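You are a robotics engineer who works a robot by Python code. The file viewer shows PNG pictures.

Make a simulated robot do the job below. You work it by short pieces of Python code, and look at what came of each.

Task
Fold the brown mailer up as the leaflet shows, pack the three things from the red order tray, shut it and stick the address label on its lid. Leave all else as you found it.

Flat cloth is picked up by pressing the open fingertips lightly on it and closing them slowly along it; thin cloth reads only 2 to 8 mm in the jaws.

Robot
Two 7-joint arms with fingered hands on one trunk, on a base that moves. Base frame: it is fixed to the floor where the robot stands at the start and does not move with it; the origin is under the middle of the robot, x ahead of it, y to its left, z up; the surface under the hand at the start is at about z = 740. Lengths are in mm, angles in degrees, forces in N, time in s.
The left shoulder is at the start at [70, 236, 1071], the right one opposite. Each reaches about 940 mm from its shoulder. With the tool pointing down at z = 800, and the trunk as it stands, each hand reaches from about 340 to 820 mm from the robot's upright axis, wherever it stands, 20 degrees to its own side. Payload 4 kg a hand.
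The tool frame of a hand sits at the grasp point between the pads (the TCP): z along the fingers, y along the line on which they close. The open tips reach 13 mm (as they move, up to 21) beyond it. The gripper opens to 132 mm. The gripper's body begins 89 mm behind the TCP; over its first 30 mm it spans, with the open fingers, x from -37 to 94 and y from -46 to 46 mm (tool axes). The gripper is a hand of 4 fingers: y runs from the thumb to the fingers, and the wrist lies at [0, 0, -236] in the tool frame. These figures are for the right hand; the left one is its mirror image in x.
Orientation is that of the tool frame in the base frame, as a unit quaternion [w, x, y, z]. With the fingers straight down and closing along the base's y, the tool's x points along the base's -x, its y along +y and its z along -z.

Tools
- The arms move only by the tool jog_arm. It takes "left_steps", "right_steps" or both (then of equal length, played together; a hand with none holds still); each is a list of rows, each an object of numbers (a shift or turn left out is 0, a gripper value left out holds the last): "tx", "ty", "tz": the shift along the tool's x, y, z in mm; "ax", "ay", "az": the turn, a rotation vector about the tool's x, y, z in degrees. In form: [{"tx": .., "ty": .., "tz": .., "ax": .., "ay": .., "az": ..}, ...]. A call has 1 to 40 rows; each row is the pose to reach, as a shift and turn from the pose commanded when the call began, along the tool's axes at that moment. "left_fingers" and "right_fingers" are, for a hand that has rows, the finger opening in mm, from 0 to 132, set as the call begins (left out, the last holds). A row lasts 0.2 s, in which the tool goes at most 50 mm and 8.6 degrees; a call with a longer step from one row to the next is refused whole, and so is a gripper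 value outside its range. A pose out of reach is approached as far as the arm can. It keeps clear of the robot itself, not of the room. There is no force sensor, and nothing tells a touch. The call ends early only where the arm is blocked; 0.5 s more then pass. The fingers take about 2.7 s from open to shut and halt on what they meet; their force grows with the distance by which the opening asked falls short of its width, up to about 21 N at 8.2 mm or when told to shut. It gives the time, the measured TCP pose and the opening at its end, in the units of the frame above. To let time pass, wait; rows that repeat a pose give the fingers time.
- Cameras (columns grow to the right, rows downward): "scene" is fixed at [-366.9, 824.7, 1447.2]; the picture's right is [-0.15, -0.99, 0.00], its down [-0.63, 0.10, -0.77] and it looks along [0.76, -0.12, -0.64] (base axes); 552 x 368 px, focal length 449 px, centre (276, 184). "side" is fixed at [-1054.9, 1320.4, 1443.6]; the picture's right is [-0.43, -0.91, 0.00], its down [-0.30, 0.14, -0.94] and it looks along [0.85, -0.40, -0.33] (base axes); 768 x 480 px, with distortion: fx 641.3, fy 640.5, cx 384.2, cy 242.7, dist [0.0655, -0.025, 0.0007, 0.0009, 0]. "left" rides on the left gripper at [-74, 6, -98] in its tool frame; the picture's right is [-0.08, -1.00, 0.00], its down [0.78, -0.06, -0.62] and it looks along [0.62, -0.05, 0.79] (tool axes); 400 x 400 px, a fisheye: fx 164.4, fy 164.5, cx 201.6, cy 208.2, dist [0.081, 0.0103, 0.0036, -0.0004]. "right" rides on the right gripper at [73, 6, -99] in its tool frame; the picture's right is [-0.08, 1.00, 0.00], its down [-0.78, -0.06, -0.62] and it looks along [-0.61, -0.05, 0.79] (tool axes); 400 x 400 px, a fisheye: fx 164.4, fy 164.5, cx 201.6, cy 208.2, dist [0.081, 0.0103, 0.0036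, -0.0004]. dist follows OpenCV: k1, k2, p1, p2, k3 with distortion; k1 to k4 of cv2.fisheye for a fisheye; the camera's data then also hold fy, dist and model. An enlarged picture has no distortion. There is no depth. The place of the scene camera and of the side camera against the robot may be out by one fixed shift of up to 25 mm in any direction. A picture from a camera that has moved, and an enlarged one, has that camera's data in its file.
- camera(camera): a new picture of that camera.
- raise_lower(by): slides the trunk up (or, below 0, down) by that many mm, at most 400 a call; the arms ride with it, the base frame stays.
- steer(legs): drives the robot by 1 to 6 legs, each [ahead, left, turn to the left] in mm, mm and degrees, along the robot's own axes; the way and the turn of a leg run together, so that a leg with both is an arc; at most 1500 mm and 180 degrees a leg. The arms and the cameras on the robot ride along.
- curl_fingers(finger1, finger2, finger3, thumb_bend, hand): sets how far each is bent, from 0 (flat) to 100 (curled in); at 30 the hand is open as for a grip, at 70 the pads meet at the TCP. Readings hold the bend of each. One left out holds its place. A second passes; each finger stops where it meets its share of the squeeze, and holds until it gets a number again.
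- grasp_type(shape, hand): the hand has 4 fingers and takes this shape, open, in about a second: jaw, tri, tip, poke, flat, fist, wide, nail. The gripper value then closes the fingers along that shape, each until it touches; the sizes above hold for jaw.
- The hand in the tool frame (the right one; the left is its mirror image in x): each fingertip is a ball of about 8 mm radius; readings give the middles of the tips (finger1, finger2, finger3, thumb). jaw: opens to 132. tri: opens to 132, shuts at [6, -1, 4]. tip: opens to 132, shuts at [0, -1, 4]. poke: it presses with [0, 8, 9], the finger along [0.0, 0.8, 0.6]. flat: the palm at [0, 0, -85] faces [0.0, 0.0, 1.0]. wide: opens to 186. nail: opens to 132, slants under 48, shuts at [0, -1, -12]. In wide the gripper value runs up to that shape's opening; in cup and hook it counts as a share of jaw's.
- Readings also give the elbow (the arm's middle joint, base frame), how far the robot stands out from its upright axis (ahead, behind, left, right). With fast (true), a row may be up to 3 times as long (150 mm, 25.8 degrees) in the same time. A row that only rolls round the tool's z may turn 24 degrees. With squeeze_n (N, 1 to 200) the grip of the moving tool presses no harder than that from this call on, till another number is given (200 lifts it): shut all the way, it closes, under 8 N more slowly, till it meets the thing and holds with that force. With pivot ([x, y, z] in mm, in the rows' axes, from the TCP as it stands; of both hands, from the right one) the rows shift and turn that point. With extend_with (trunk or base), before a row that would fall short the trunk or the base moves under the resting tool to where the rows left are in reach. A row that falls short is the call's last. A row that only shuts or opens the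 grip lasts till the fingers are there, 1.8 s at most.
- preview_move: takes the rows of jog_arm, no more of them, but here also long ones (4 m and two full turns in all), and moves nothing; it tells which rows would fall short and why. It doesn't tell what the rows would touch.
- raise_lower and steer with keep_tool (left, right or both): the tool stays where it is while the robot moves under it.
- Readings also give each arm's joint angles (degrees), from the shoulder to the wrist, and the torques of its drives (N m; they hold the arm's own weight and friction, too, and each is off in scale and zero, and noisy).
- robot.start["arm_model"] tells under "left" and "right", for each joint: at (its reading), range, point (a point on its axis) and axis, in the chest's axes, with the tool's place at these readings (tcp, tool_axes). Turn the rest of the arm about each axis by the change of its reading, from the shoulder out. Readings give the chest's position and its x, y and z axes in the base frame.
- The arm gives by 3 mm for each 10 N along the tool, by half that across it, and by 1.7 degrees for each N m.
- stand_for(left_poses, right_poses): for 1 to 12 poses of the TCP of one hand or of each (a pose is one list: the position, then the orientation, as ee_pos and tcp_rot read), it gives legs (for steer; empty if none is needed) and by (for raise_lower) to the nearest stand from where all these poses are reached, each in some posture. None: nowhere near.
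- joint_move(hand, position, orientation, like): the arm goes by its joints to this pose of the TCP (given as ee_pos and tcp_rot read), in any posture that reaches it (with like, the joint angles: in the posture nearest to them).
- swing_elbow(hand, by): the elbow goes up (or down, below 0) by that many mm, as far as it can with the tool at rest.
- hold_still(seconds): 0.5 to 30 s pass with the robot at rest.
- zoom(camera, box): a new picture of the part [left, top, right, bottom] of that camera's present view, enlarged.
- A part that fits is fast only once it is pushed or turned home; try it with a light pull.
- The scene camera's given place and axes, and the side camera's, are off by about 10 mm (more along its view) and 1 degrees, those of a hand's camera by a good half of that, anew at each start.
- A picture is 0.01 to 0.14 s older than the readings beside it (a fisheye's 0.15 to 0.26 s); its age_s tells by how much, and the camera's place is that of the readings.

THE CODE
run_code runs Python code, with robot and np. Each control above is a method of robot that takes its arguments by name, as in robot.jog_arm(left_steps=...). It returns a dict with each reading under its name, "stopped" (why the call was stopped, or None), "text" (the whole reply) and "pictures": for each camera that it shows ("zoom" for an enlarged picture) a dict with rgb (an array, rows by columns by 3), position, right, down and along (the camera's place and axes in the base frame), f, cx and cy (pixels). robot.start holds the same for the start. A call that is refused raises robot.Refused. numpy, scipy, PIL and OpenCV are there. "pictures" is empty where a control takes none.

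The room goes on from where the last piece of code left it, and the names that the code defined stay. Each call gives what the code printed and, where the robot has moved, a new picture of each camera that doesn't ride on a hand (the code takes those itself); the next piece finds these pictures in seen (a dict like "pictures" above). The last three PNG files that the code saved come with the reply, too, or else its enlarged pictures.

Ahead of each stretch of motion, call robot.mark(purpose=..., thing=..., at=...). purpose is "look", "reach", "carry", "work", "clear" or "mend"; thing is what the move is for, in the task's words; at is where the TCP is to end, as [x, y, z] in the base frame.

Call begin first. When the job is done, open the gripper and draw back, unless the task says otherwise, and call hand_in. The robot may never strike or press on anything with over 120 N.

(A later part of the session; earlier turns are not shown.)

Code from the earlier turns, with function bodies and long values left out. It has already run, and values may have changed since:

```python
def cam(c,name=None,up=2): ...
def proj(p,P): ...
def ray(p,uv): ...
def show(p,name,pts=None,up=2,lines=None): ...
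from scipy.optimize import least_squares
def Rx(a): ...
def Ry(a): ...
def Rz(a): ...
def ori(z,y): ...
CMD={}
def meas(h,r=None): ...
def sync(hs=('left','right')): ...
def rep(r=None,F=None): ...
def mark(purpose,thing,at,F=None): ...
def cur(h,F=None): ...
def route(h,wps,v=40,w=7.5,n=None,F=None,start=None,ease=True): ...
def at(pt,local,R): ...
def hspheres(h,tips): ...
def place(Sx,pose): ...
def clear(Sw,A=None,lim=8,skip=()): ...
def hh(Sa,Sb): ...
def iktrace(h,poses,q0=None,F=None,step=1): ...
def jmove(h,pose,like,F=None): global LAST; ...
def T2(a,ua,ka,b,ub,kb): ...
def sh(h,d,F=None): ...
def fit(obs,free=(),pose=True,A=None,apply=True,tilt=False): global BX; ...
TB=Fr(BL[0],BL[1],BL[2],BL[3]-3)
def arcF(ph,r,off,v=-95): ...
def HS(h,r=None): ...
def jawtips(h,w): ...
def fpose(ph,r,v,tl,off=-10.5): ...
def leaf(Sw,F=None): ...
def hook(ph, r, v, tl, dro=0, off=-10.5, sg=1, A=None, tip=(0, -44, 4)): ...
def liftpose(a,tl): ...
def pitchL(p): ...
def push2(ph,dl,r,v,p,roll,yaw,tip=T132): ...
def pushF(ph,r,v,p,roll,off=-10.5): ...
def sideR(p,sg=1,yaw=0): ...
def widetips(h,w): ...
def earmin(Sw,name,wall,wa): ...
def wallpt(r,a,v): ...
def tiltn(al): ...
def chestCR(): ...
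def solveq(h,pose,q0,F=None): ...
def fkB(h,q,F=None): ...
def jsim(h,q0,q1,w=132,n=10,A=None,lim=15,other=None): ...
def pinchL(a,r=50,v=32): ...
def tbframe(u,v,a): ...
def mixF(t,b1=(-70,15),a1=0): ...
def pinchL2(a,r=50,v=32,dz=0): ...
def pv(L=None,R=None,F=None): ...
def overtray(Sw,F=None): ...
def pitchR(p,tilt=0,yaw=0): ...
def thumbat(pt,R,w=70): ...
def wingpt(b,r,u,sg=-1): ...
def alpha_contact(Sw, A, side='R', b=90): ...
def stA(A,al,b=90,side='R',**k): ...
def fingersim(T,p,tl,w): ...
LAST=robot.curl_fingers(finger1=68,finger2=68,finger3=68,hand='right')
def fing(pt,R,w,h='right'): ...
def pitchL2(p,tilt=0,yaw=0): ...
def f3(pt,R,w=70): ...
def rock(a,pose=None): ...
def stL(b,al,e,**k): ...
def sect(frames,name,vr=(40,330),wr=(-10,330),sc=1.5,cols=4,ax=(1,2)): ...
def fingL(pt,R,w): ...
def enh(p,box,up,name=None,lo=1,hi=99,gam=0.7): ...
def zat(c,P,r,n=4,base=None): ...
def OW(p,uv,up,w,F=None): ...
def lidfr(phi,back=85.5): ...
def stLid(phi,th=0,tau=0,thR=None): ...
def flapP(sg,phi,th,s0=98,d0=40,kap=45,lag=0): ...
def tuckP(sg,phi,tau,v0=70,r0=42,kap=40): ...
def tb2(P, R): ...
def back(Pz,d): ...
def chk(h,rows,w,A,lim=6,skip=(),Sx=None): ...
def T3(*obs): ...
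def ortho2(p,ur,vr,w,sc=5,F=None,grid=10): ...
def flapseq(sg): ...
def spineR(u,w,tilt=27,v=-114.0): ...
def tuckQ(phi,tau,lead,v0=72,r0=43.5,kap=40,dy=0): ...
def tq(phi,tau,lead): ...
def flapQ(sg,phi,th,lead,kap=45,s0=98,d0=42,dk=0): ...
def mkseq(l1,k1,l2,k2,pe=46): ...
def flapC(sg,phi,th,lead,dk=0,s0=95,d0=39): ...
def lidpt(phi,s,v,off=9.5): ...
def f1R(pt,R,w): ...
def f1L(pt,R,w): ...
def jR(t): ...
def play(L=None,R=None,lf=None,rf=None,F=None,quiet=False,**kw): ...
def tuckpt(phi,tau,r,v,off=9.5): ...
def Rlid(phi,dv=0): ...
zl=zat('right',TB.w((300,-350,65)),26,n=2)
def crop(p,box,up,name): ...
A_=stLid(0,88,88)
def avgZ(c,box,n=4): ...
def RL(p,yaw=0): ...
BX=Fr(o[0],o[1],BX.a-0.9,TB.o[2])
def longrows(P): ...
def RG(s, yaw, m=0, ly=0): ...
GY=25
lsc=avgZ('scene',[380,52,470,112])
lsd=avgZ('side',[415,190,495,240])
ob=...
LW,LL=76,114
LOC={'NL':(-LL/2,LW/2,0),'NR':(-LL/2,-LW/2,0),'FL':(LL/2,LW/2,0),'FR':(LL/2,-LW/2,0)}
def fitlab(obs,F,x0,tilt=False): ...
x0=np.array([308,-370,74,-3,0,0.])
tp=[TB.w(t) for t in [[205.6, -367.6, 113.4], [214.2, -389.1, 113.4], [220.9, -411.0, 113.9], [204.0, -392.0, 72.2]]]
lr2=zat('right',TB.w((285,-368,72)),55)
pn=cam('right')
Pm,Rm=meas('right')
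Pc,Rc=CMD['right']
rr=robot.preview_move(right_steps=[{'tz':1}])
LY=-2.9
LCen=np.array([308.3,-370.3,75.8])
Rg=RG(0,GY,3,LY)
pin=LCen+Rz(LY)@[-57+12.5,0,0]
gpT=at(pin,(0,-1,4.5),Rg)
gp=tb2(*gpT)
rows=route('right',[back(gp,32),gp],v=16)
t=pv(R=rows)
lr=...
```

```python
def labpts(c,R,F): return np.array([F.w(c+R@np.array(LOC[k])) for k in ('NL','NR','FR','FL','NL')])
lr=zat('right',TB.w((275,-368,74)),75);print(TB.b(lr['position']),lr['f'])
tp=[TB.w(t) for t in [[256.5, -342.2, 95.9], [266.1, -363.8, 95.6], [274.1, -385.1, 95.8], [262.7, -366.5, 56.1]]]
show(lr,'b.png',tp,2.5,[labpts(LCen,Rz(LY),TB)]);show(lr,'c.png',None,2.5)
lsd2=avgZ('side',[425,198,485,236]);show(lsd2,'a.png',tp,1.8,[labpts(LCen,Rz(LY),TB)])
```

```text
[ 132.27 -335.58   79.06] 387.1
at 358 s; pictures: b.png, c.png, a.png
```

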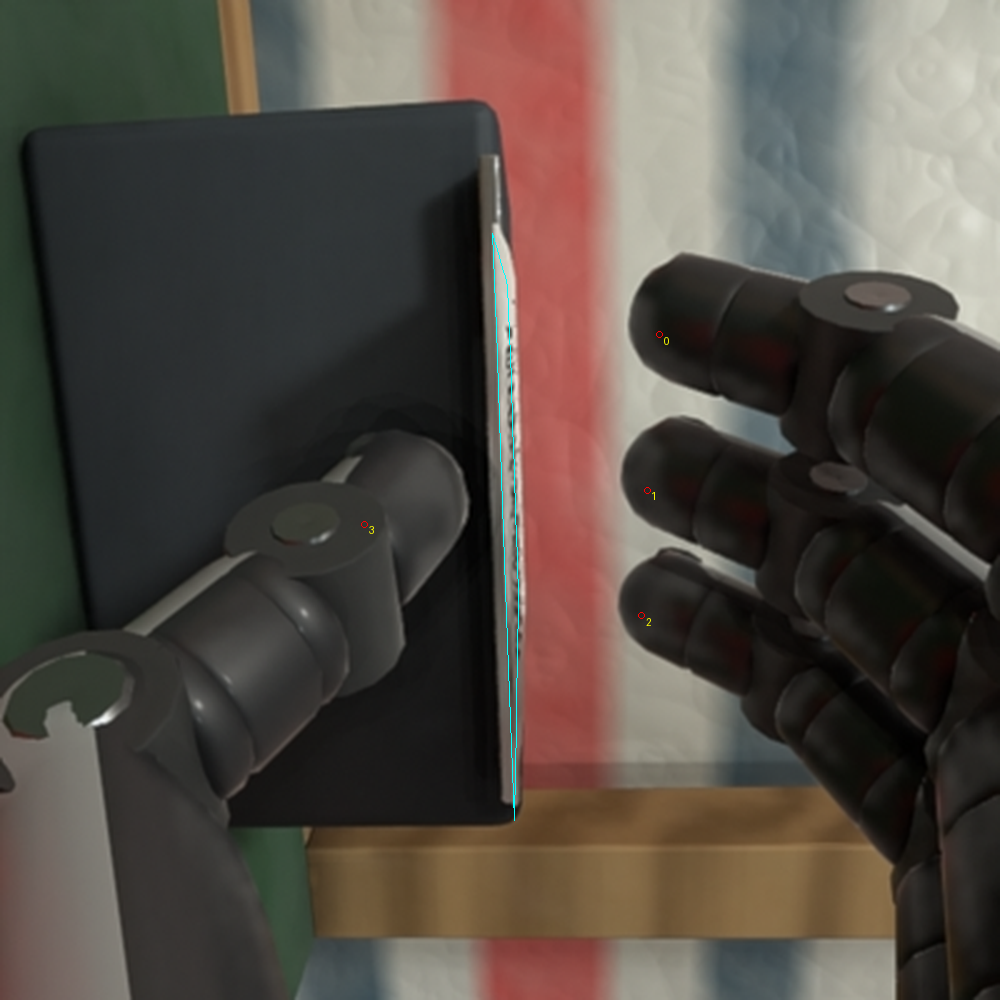

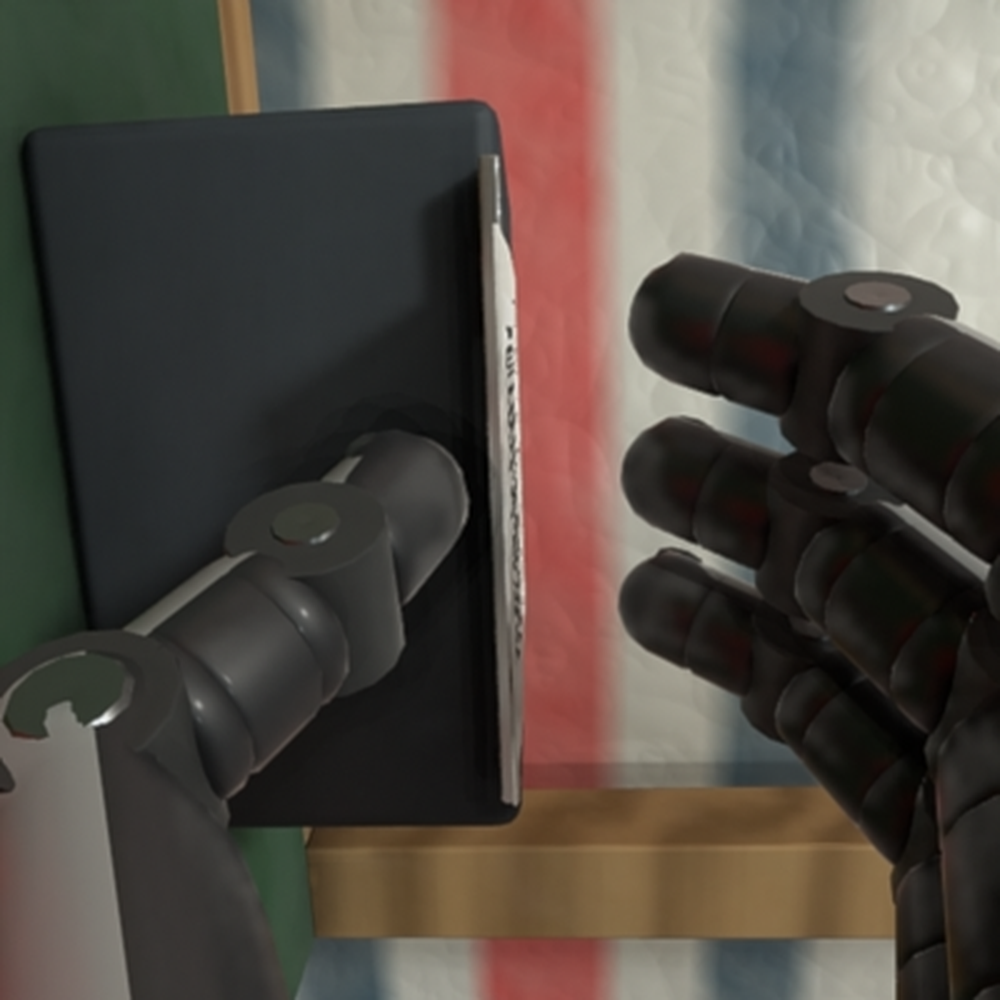

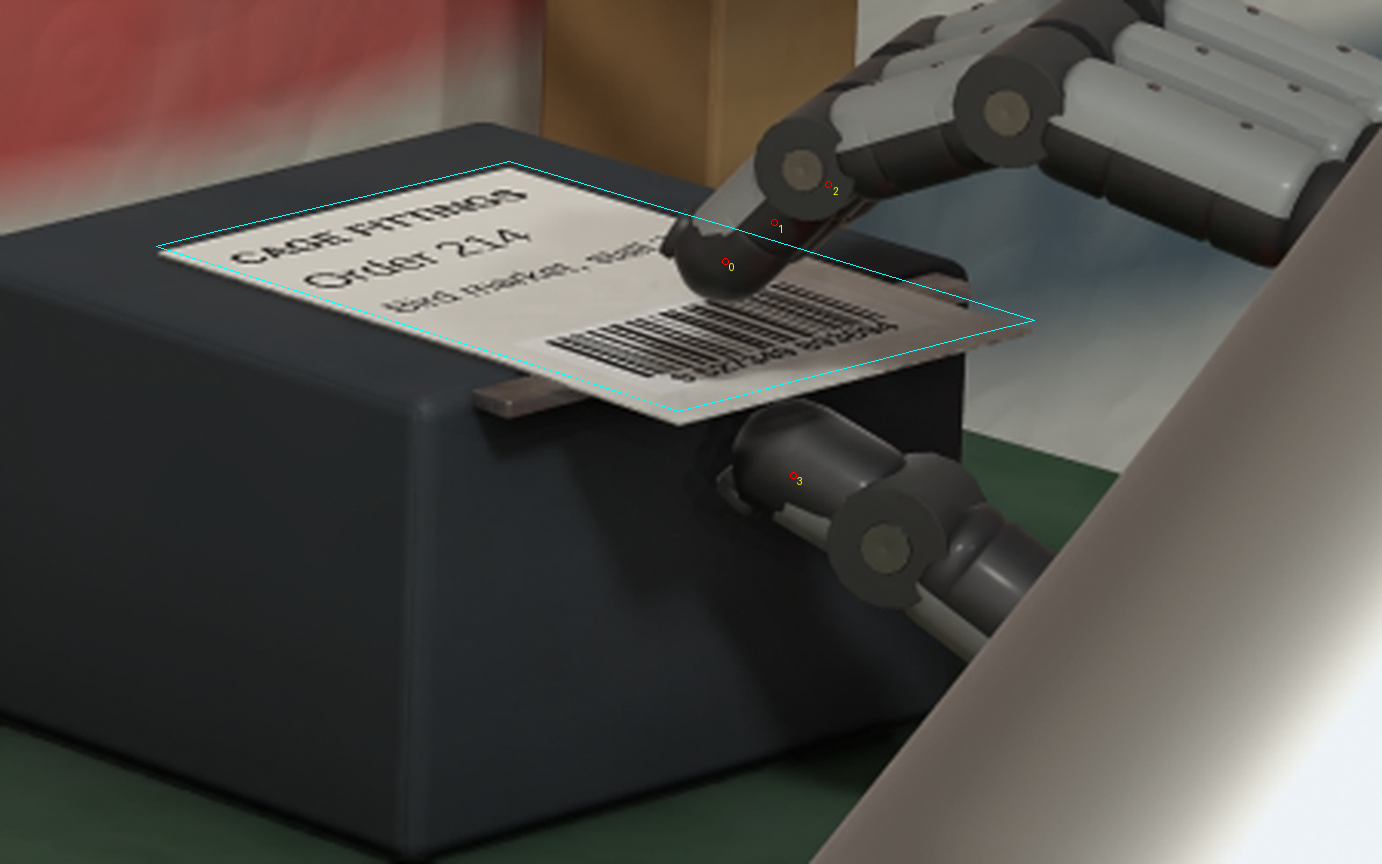

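```python
R0=cur('right');p1=(R0[0]+[0,0,-3.5],R0[1])
play(R=[p1]*6,rf=0,squeeze_n=12,quiet=True);rep(F=TB)
lr=zat('right',TB.w((275,-368,74)),75);show(lr,'b.png',None,2.5)
lsc2=avgZ('scene',[390,58,465,108]);show(lsc2,'a.png',None,2.5)
```

```text
left tcp [-139.6  136.5  131.6] err [-1.2 -0.3 -0.6] [0.1 0.5 0.1] w 37.2 q [-10  62 -74 128  65   2 -65] elb [-487.  457.  303.]
   tips [[-144.0, 110.9, 107.6], [-140.7, 109.4, 130.9], [-140.3, 110.0, 154.8], [-128.8, 162.7, 131.2]]
right tcp [ 260.6 -366.1   75.5] err [0.9 3.6 2. ] [-0.1 -0.1  0.1] w 0.0 q [ 50  34 -99  43  43  11  89] elb [-237. -480.  295.]
   tips [[257.2, -343.1, 80.5], [265.5, -363.2, 80.4], [273.3, -385.8, 81.3], [263.0, -364.7, 66.9]]
at 360 s; pictures: scene, side, b.png, a.png
```

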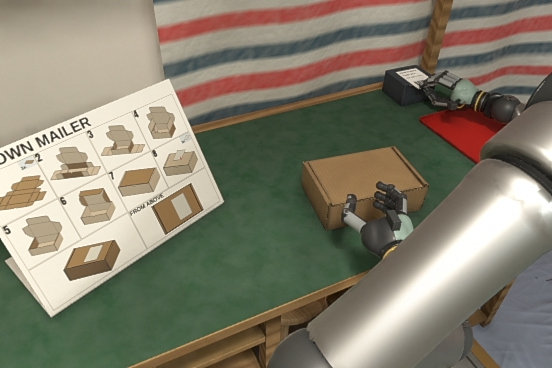

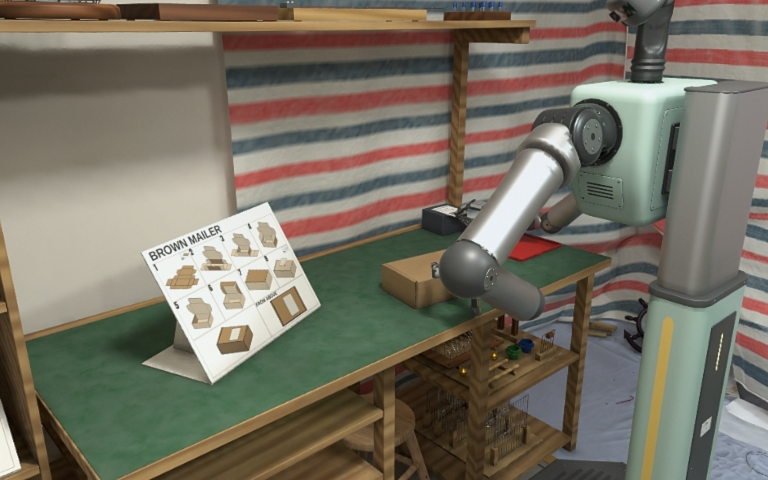

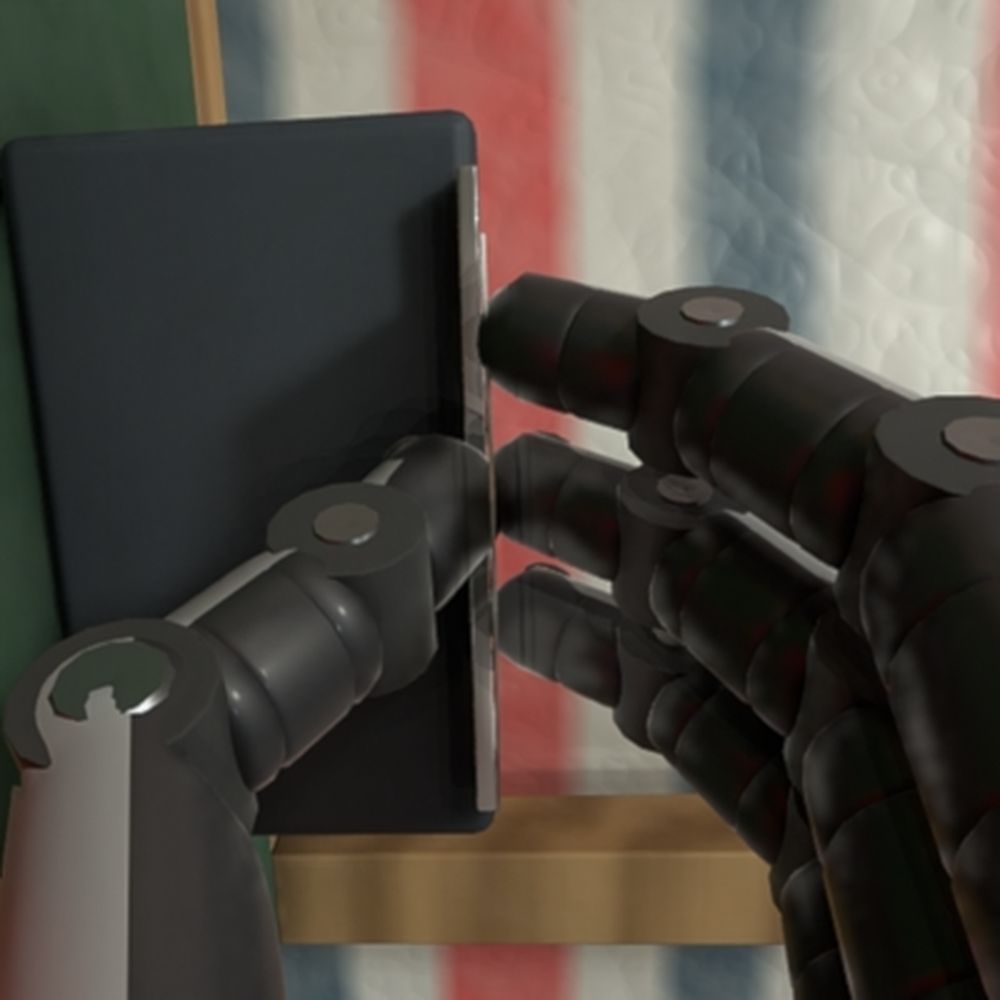

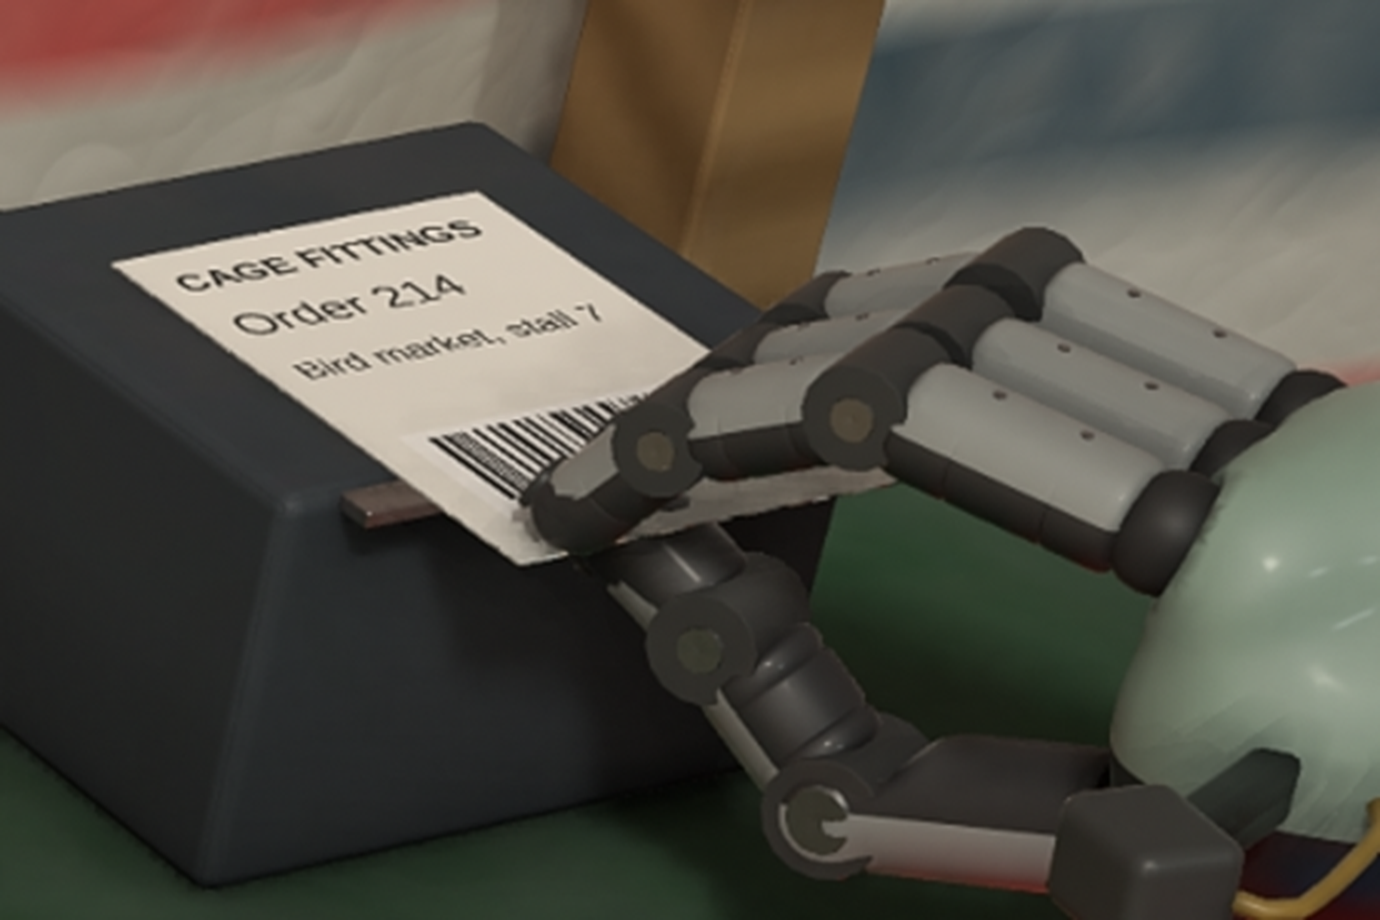

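```python
R0=cur('right');Rl=BX.R.T@TB.R@Rz(LY)
p1=(R0[0]+Rl@[-2,0,10],R0[1]);p2=(R0[0]+Rl@[-10,0,24],R0[1])
mark('carry','address label',(-33,-20,118))
play(R=route('right',[p1,p2],v=6),quiet=True);rep(F=TB)
lr=zat('right',TB.w((275,-368,84)),75);show(lr,'b.png',None,2.5)
lsc2=avgZ('scene',[385,52,465,105]);show(lsc2,'a.png',None,2.5)
```

```text
left tcp [-139.9  136.4  131.6] err [-1.4 -0.3 -0.6] [0.  0.3 0.1] w 37.2 q [ -9  63 -74 128  65   2 -65] elb [-487.  457.  303.]
   tips [[-144.1, 110.8, 107.6], [-140.9, 109.4, 130.9], [-140.5, 110.0, 154.8], [-129.0, 162.7, 131.2]]
right tcp [ 248.9 -366.7   98.1] err [-0.9  2.5  0.6] [-0.1 -0.1  0.1] w 0.0 q [  54   40 -104   55   43    5   88] elb [-239. -513.  318.]
   tips [[242.8, -344.6, 96.9], [254.6, -364.6, 103.4], [261.7, -386.5, 101.7], [251.1, -365.9, 91.2]]
at 361 s; pictures: scene, side, b.png, a.png
```

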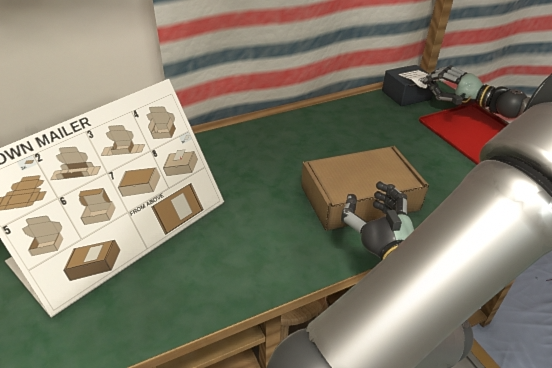

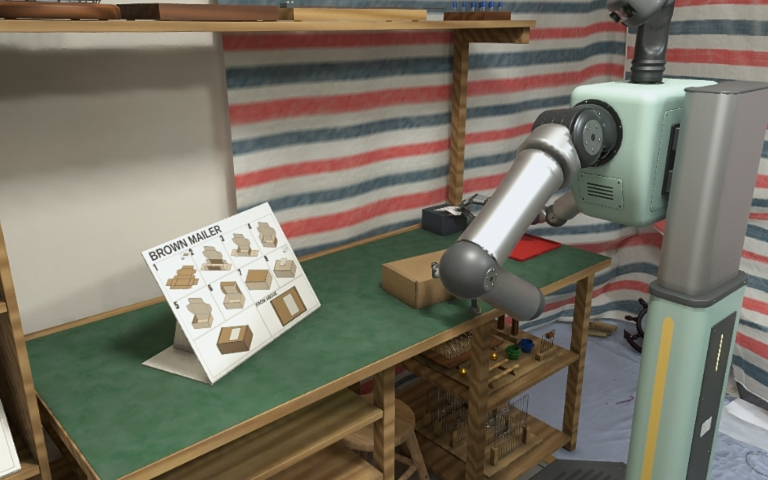

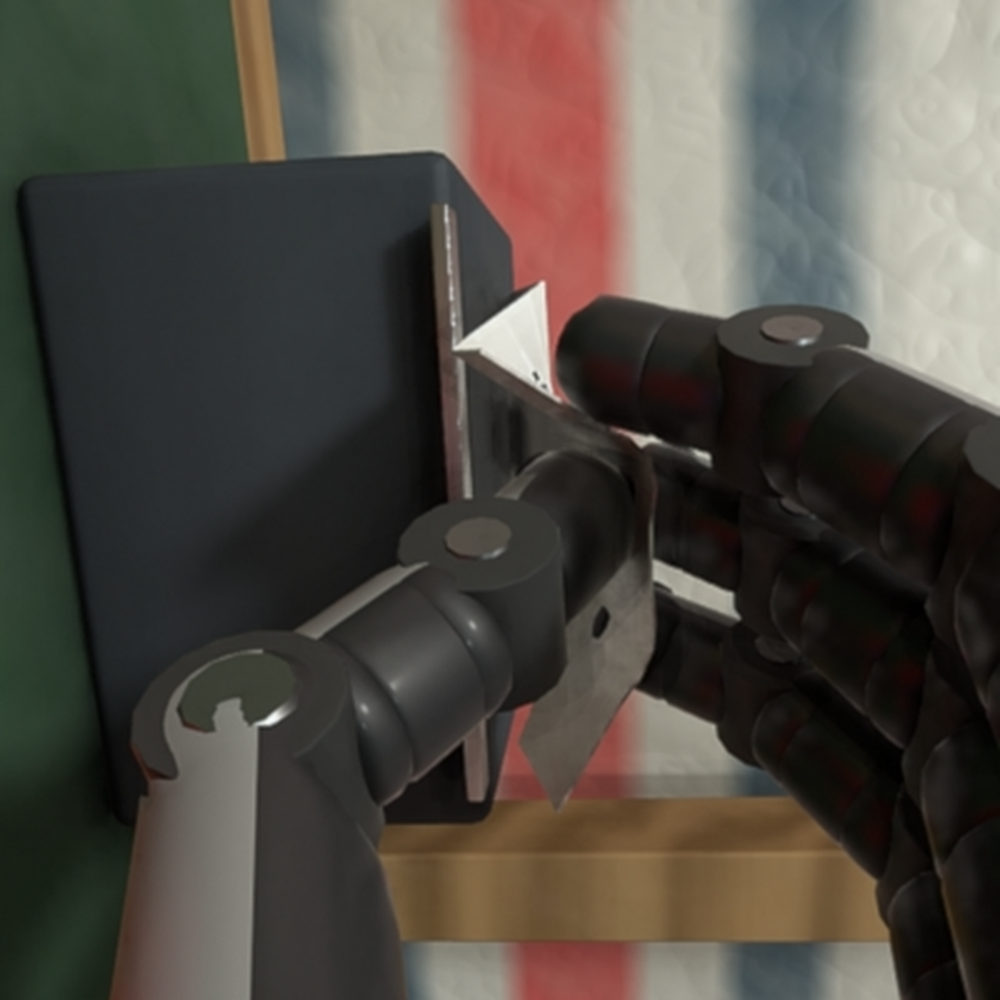

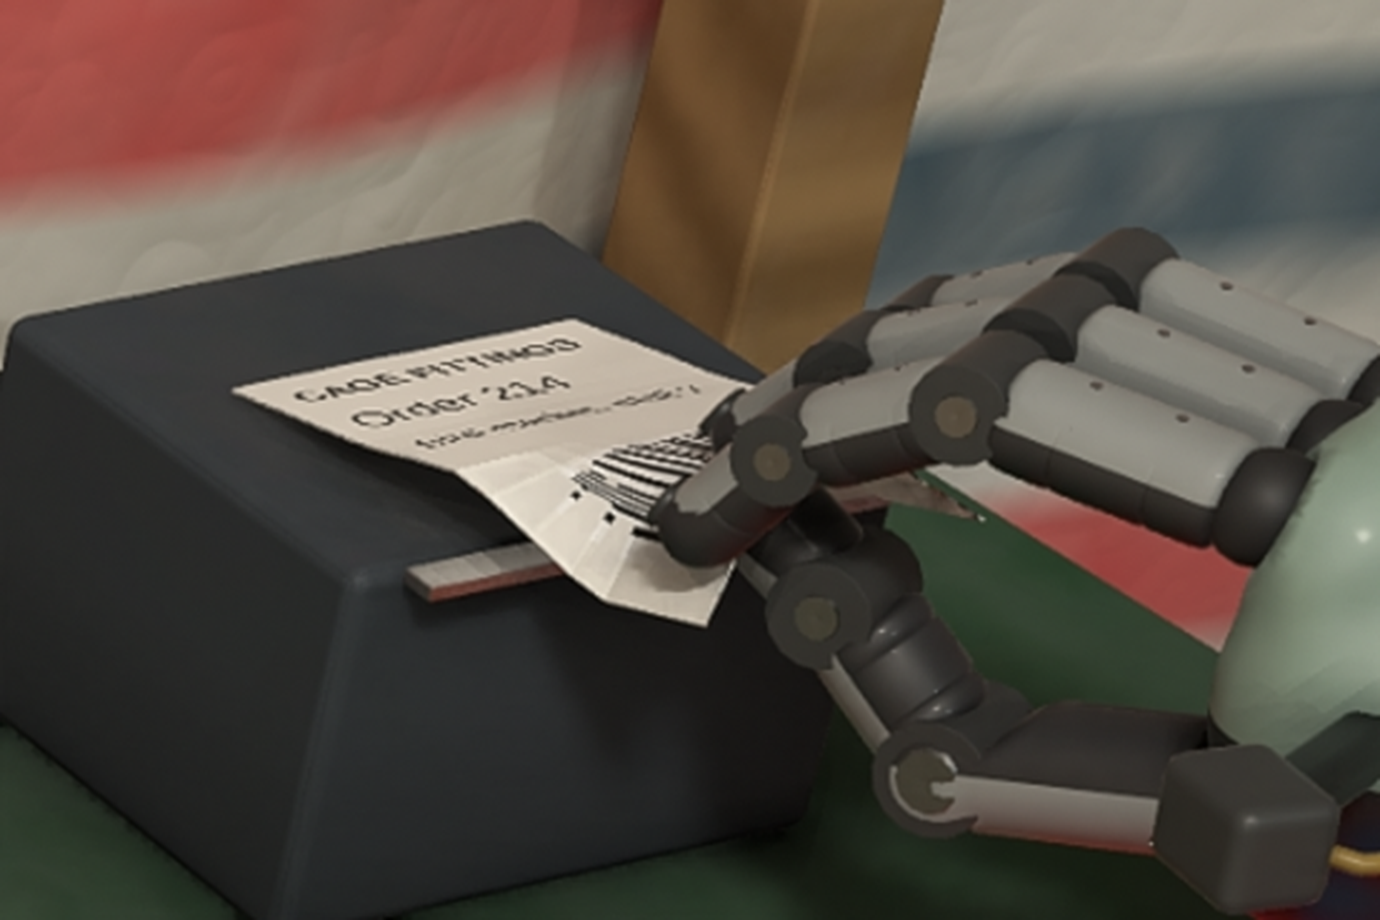

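```python
for k in LAST:
    if 'right' in k and ('bend' in k or 'finger' in k or 'thumb' in k): print(k,LAST[k])
print(LAST['text'][:2500])
lsd2=avgZ('side',[425,194,485,232]);show(lsd2,'a.png',None,1.8)
```

```text
right_bend [74.0, 70.0, 72.0, 71.0]
right_fingertips [[22.8, -1.1, 2.8], [-0.2, 5.6, 5.8], [-23.2, 3.7, 4.3], [-0.1, -6.8, 2.7]]
clock: 361.4
left_ee_pos: [232.4, 552.9, 873.6]
left_tcp_rot: [-0.005, 0.733, 0.006, 0.68]
left_gripper_width: 37.2
left_shape: wide
left_bend: [59.0, 59.0, 59.0, 59.0]
left_fingertips: [[-23.8, 25.8, 4.7], [-0.3, 26.3, 6.4], [23.6, 25.6, 4.8], [-0.2, -28.2, 3.3]]
left_joint angles: [-9.4, 62.7, -73.8, 128.0, 65.3, 1.5, -65.2]
left_joint torques: [2.45, 8.96, 1.64, 9.56, 0.85, 1.0, 0.01]
left_elbow: [-192.0, 759.7, 1045.3]
right_ee_pos: [749.4, 182.8, 840.1]
right_tcp_rot: [0.298, 0.312, 0.654, 0.621]
right_gripper_width: 0.0
right_shape: jaw
right_bend: [74.0, 70.0, 72.0, 71.0]
right_fingertips: [[22.8, -1.1, 2.8], [-0.2, 5.6, 5.8], [-23.2, 3.7, 4.3], [-0.1, -6.8, 2.7]]
right_joint angles: [54.5, 40.5, -104.2, 54.8, 42.8, 5.2, 87.5]
right_joint torques: [19.47, 5.87, 6.49, -0.48, 2.4, 0.14, 0.06]
right_elbow: [324.7, -97.8, 1060.0]
right joints allow a turn about the tool's z of: [360.0, -280.0]
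trunk travel left (down, up): [-710.0, 230.0]
robot x, y, heading: [-89.7, 239.9, 16.6]
stands out: [811.0, 288.0, 603.0, 511.0]
chest position: [-83.8, 239.6, 1231.3]
chest axes: [[0.9584, 0.2854, -0.0024], [-0.2854, 0.9584, 0.0], [0.0023, 0.0007, 1.0]]
at 361 s; pictures: a.png
```

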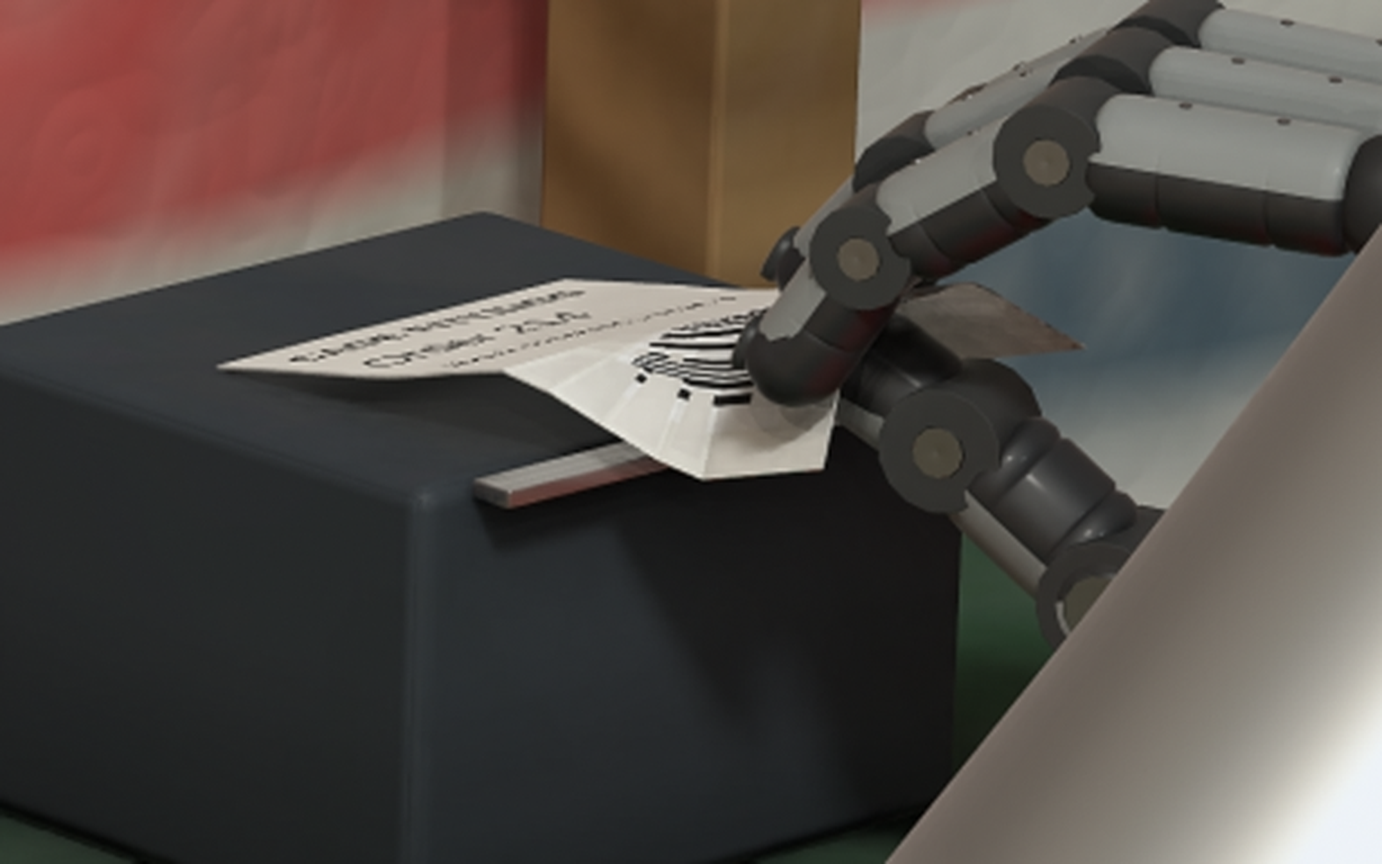

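```python
r=robot.curl_fingers(finger1=68,finger3=68,hand='right');LAST.update({k:v for k,v in r.items() if k not in('pictures',)})
print(r['right_bend'],r['right_fingertips'],r['stopped'])
lr=zat('right',TB.w((275,-368,90)),75);show(lr,'b.png',None,2.5)
lsc2=avgZ('scene',[385,52,465,105]);show(lsc2,'a.png',None,2.5)
lsd2=avgZ('side',[425,194,485,232]);show(lsd2,'c.png',None,1.8)
```

```text
[70.0, 70.0, 67.0, 71.0] [[22.7, 9.3, 5.2], [-0.2, 5.6, 5.8], [-22.9, 12.2, 6.8], [0.4, -6.1, 1.9]] None
at 362 s; pictures: scene, side, b.png, a.png, c.png
```

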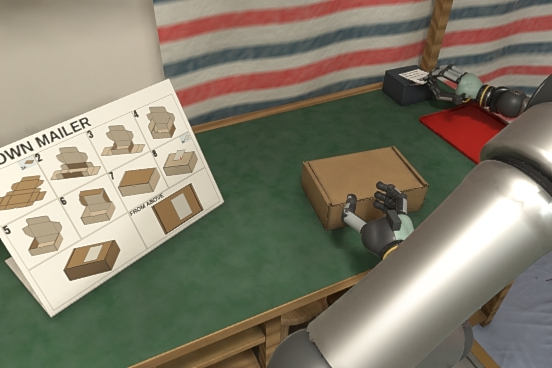

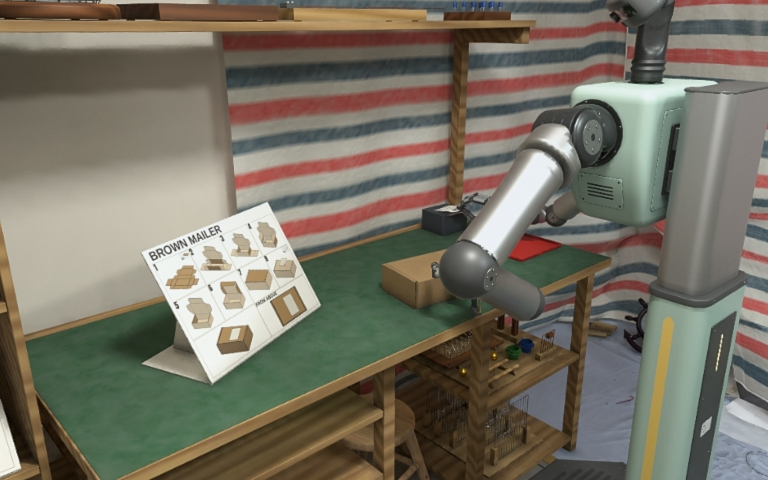

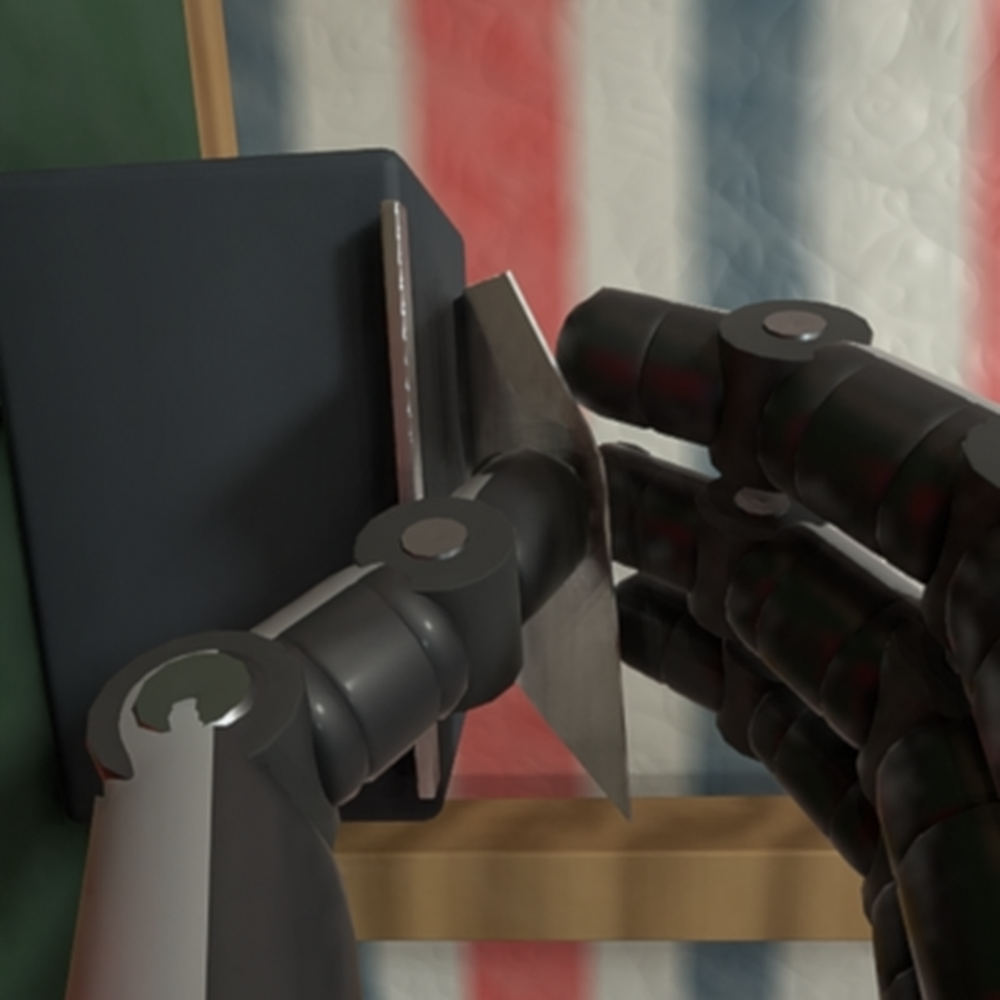

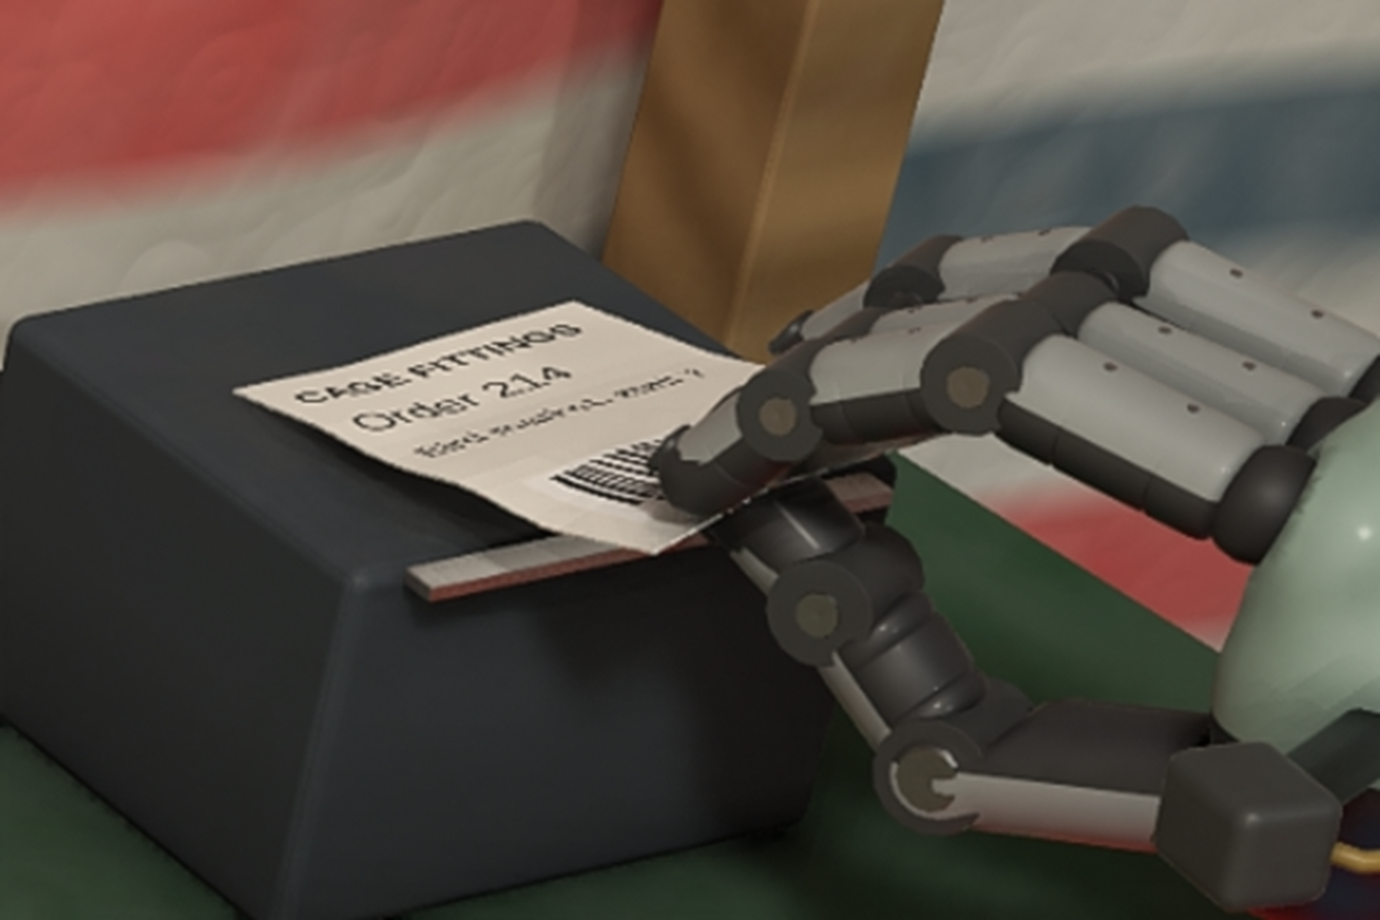

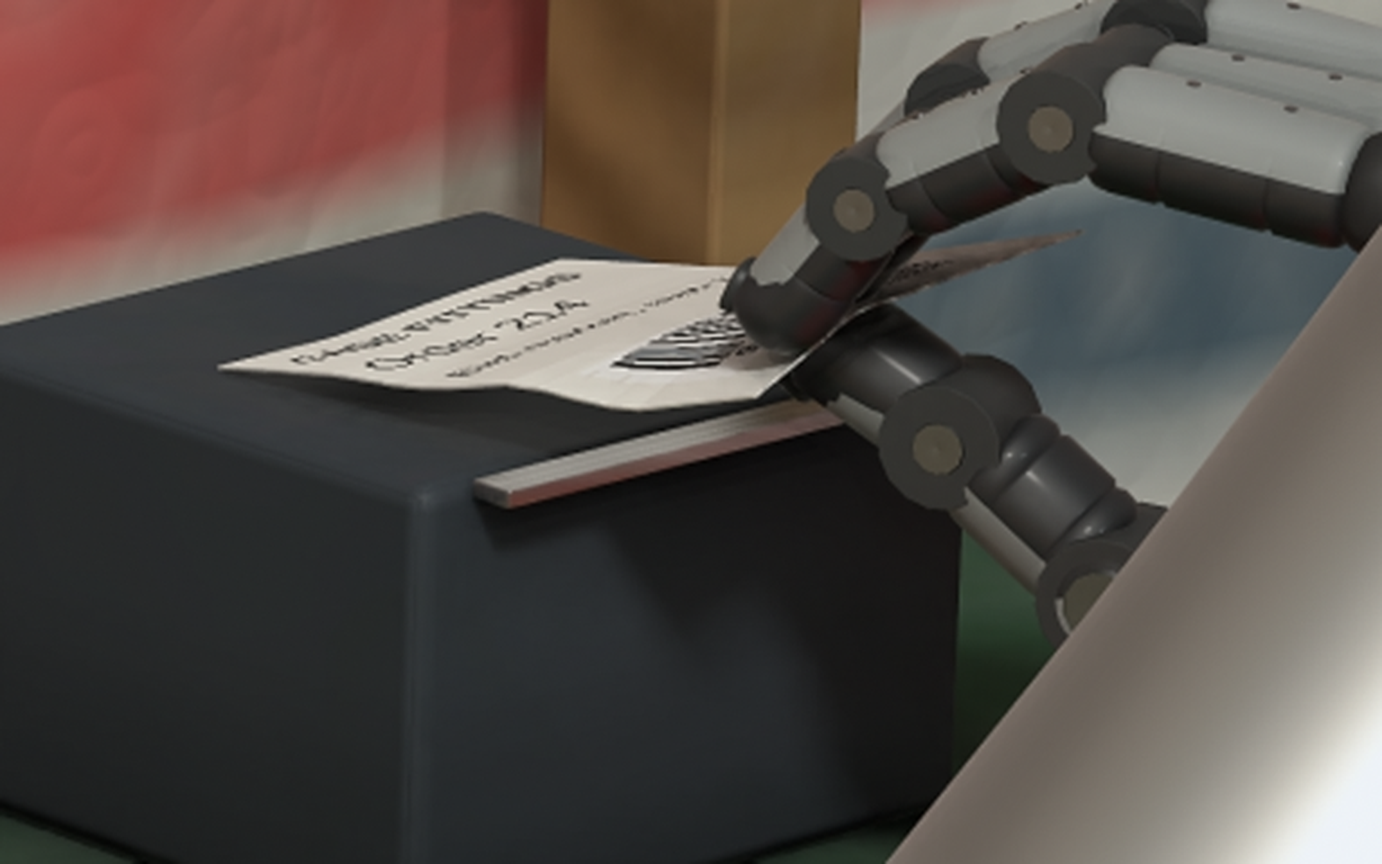

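```python
print('far-left corner now',OW(lsc2,(234,390),2.5,75),T3((lsc2,(234,390),2.5),(lsd2,(218,368),1.8)))
R0=cur('right');L0=cur('left')
Rp=RG(16,GY)
hov=at((-38,-20.4,158),(0,-1,4.5),Rp)
rowsR=route('right',[(R0[0]+Rl@[-14,0,22],R0[1]),tb2((150,-300,165),RG(5,GY,3,-4)),(np.array([10,-140,172.]),RG(12,GY,1,2)),hov],n=22)
Rd=ori((0,0,-1),(-1,0,0))
Lh=(np.array([72,-14,160.]),Rd)
rowsL=route('left',[(np.array([-70,72,172.]),pitchL2(90,55,-30)),Lh],n=19);rowsL=rowsL+[rowsL[-1]]*(len(rowsR)-len(rowsL))
print(len(rowsR),len(rowsL),pv(L=rowsL,R=rowsR))
for a,b in zip(rowsL,rowsR):
    SL=place(hspheres('left',jawtips('left',25)),a);SR=place(hspheres('right',jawtips('right',0)),b)
    print(a[0].round(0),b[0].round(0),clear(SL,A_,lim=25),clear(SR,A_,lim=25),hh(SL,SR))
iktrace('right',rowsR,step=3)
```

```text
far-left corner now [ 351.82 -332.9    75.  ] (array([ 353.5, -334.6,   73.8]), array([0.2, 0.2]))
22 22 every row is in reach
[-131.   69.  136.] [ 321. -373.  108.] {} {} ('f3', 'cam', 488.0)
[-121.   70.  144.] [ 308. -373.  124.] {} {} ('f3', 'cam', 474.1)
[-110.   71.  154.] [ 288. -366.  138.] {} {} ('f3', 'cam', 450.4)
[-98.  72. 162.] [ 266. -353.  151.] {} {} ('f3', 'cam', 421.0)
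[-87.  72. 168.] [ 243. -337.  160.] {} {} ('f3', 'cam', 389.3)
[-75.  72. 172.] [ 221. -321.  165.] {} {} ('f3', 'cam', 359.3)
[-63.  72. 172.] [ 200. -307.  166.] {} {} ('f3', 'cam', 332.0)
[-52.  70. 172.] [ 178. -292.  167.] {} {} ('f3', 'cam', 304.2)
[-40.  67. 172.] [ 155. -276.  168.] {} {} ('f3', 'cam', 276.2)
[-28.  63. 172.] [ 133. -260.  169.] {} {} ('f3', 'cam', 248.6)
[-16.  57. 171.] [ 111. -243.  170.] {} {} ('f3', 'cam', 222.2)
[ -4.  50. 171.] [  89. -225.  171.] {} {} ('f3', 'cam', 197.7)
[  8.  42. 170.] [  68. -207.  171.] {} {} ('f3', 'cam', 175.6)
[ 20.  33. 169.] [  49. -188.  172.] {} {} ('f3', 'cam', 155.8)
[ 32.  23. 167.] [  31. -169.  172.] {} {} ('f3', 'tip1', 124.8)
[ 44.  13. 166.] [  16. -149.  172.] {} {} ('f3', 'tip1', 93.7)
[ 57.   1. 163.] [   2. -128.  172.] {} {} ('f3', 'tip1', 65.3)
[ 67.  -9. 161.] [ -10. -105.  170.] {} {} ('f3', 'tip1', 45.0)
[ 72. -14. 160.] [-21. -81. 168.] {} {} ('f3', 'tip1', 40.0)
[ 72. -14. 160.] [-31. -55. 164.] {} {} ('f3', 'f2', 40.3)
[ 72. -14. 160.] [-38. -33. 161.] {} {} ('f3', 'f3', 39.8)
[ 72. -14. 160.] [-42. -22. 160.] {} {} ('f3', 'f3', 41.0)
0 e0.0 m59 [ 41  43 -73  64  25  11  67] [-170. -622.  281.]
3 e0.0 m55 [ 21  46 -40  89   6   0  49] [-241. -649.  247.]
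6 e0.0 m39 [ 15  49 -43 105  12 -14  48] [-264. -665.  249.]
9 e0.0 m28 [ 13  48 -52 116  23 -24  41] [-275. -662.  241.]
12 e0.0 m21 [  7  39 -55 123  33 -30  25] [-304. -624.  200.]
15 e0.0 m19 [  0  25 -56 125  41 -31   5] [-354. -552.  155.]
18 e0.0 m24 [ -4  10 -61 120  49 -28  -9] [-392. -467.  136.]
21 e0.0 m23 [ -4   0 -65 112  54 -25 -13] [-403. -406.  137.]
at 362 s; pictures: scene, side
```

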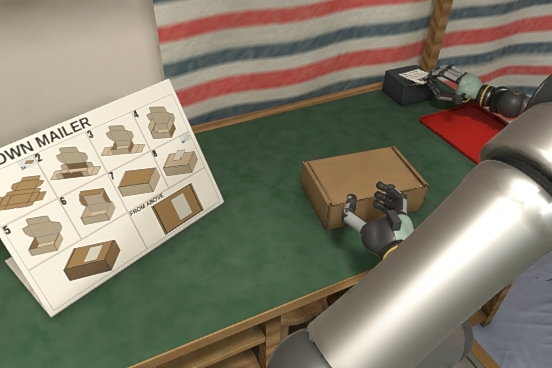

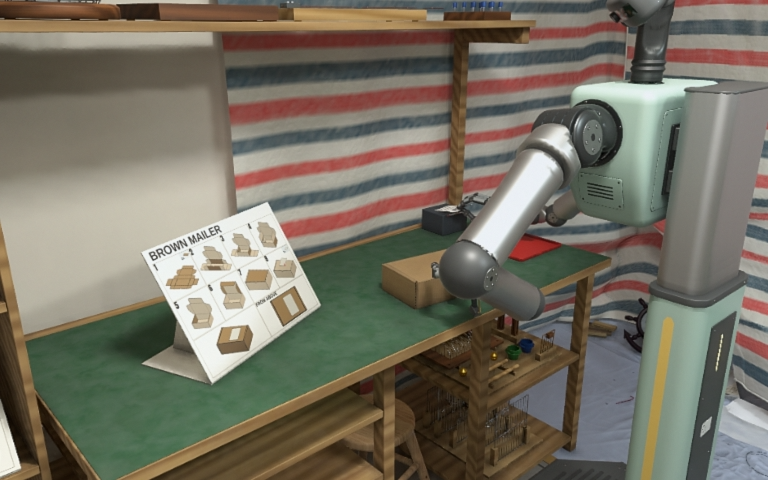

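```python
hov=at((-42,-20.4,182),(0,-1,4.5),Rp)
rowsR=route('right',[(R0[0]+Rl@[-12,0,24],R0[1]),tb2((150,-300,180),RG(5,GY,3,-4)),(np.array([5,-140,192.]),RG(12,GY,1,2)),hov],n=22)
Lh=(np.array([76,-14,178.]),Rd)
rowsL=route('left',[(np.array([-66,72,174.]),pitchL2(90,55,-30)),Lh],n=19);rowsL=rowsL+[rowsL[-1]]*(len(rowsR)-len(rowsL))
t=pv(L=rowsL,R=rowsR);print(t)
print(min(hh(place(hspheres('left',jawtips('left',20)),a),place(hspheres('right',jawtips('right',0)),b))[2] for a,b in zip(rowsL,rowsR)))
if 'every row' in t:
    play(L=rowsL,R=rowsR,lf=16)
    print(LAST['right_bend'],LAST['right_fingertips'])
    s1=avgZ('scene',[290,110,440,210]);show(s1,'a.png',None,2.5)
    s2=avgZ('side',[370,215,490,290]);show(s2,'b.png',None,1.8)
    l1=zat('left',BX.w((10,-20,120)),110,n=2);show(l1,'c.png',None,2.5)
```

```text
every row is in reach
46.2
left tcp [ 76.6 -13.3 177.7] err [ 0.6  0.7 -0.3] [-0.2  0.  -0. ] w 16.8 q [  96   18 -100   77  -84    7  -40] elb [-139.  172.  521.]
   tips [[60.5, 9.9, 172.5], [60.8, -13.1, 172.1], [60.4, -35.9, 172.7], [92.9, -13.5, 174.9]]
right tcp [-47.7 -20.8 184.7] err [-2.1  1.5  0.7] [-0.3 -0.2  0. ] w 12.6 q [  9   5 -78 116  70 -32 -11] elb [-329. -414.  145.]
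   tips [[-49.9, 2.1, 194.9], [-41.1, -18.5, 188.7], [-29.2, -38.6, 192.3], [-47.9, -19.6, 178.5]]
[70.0, 70.0, 67.0, 72.0] [[22.7, 9.3, 5.2], [-0.2, 5.6, 5.8], [-22.9, 12.2, 6.8], [0.4, -6.1, 1.9]]
at 367 s; pictures: scene, side, a.png, b.png, c.png
```

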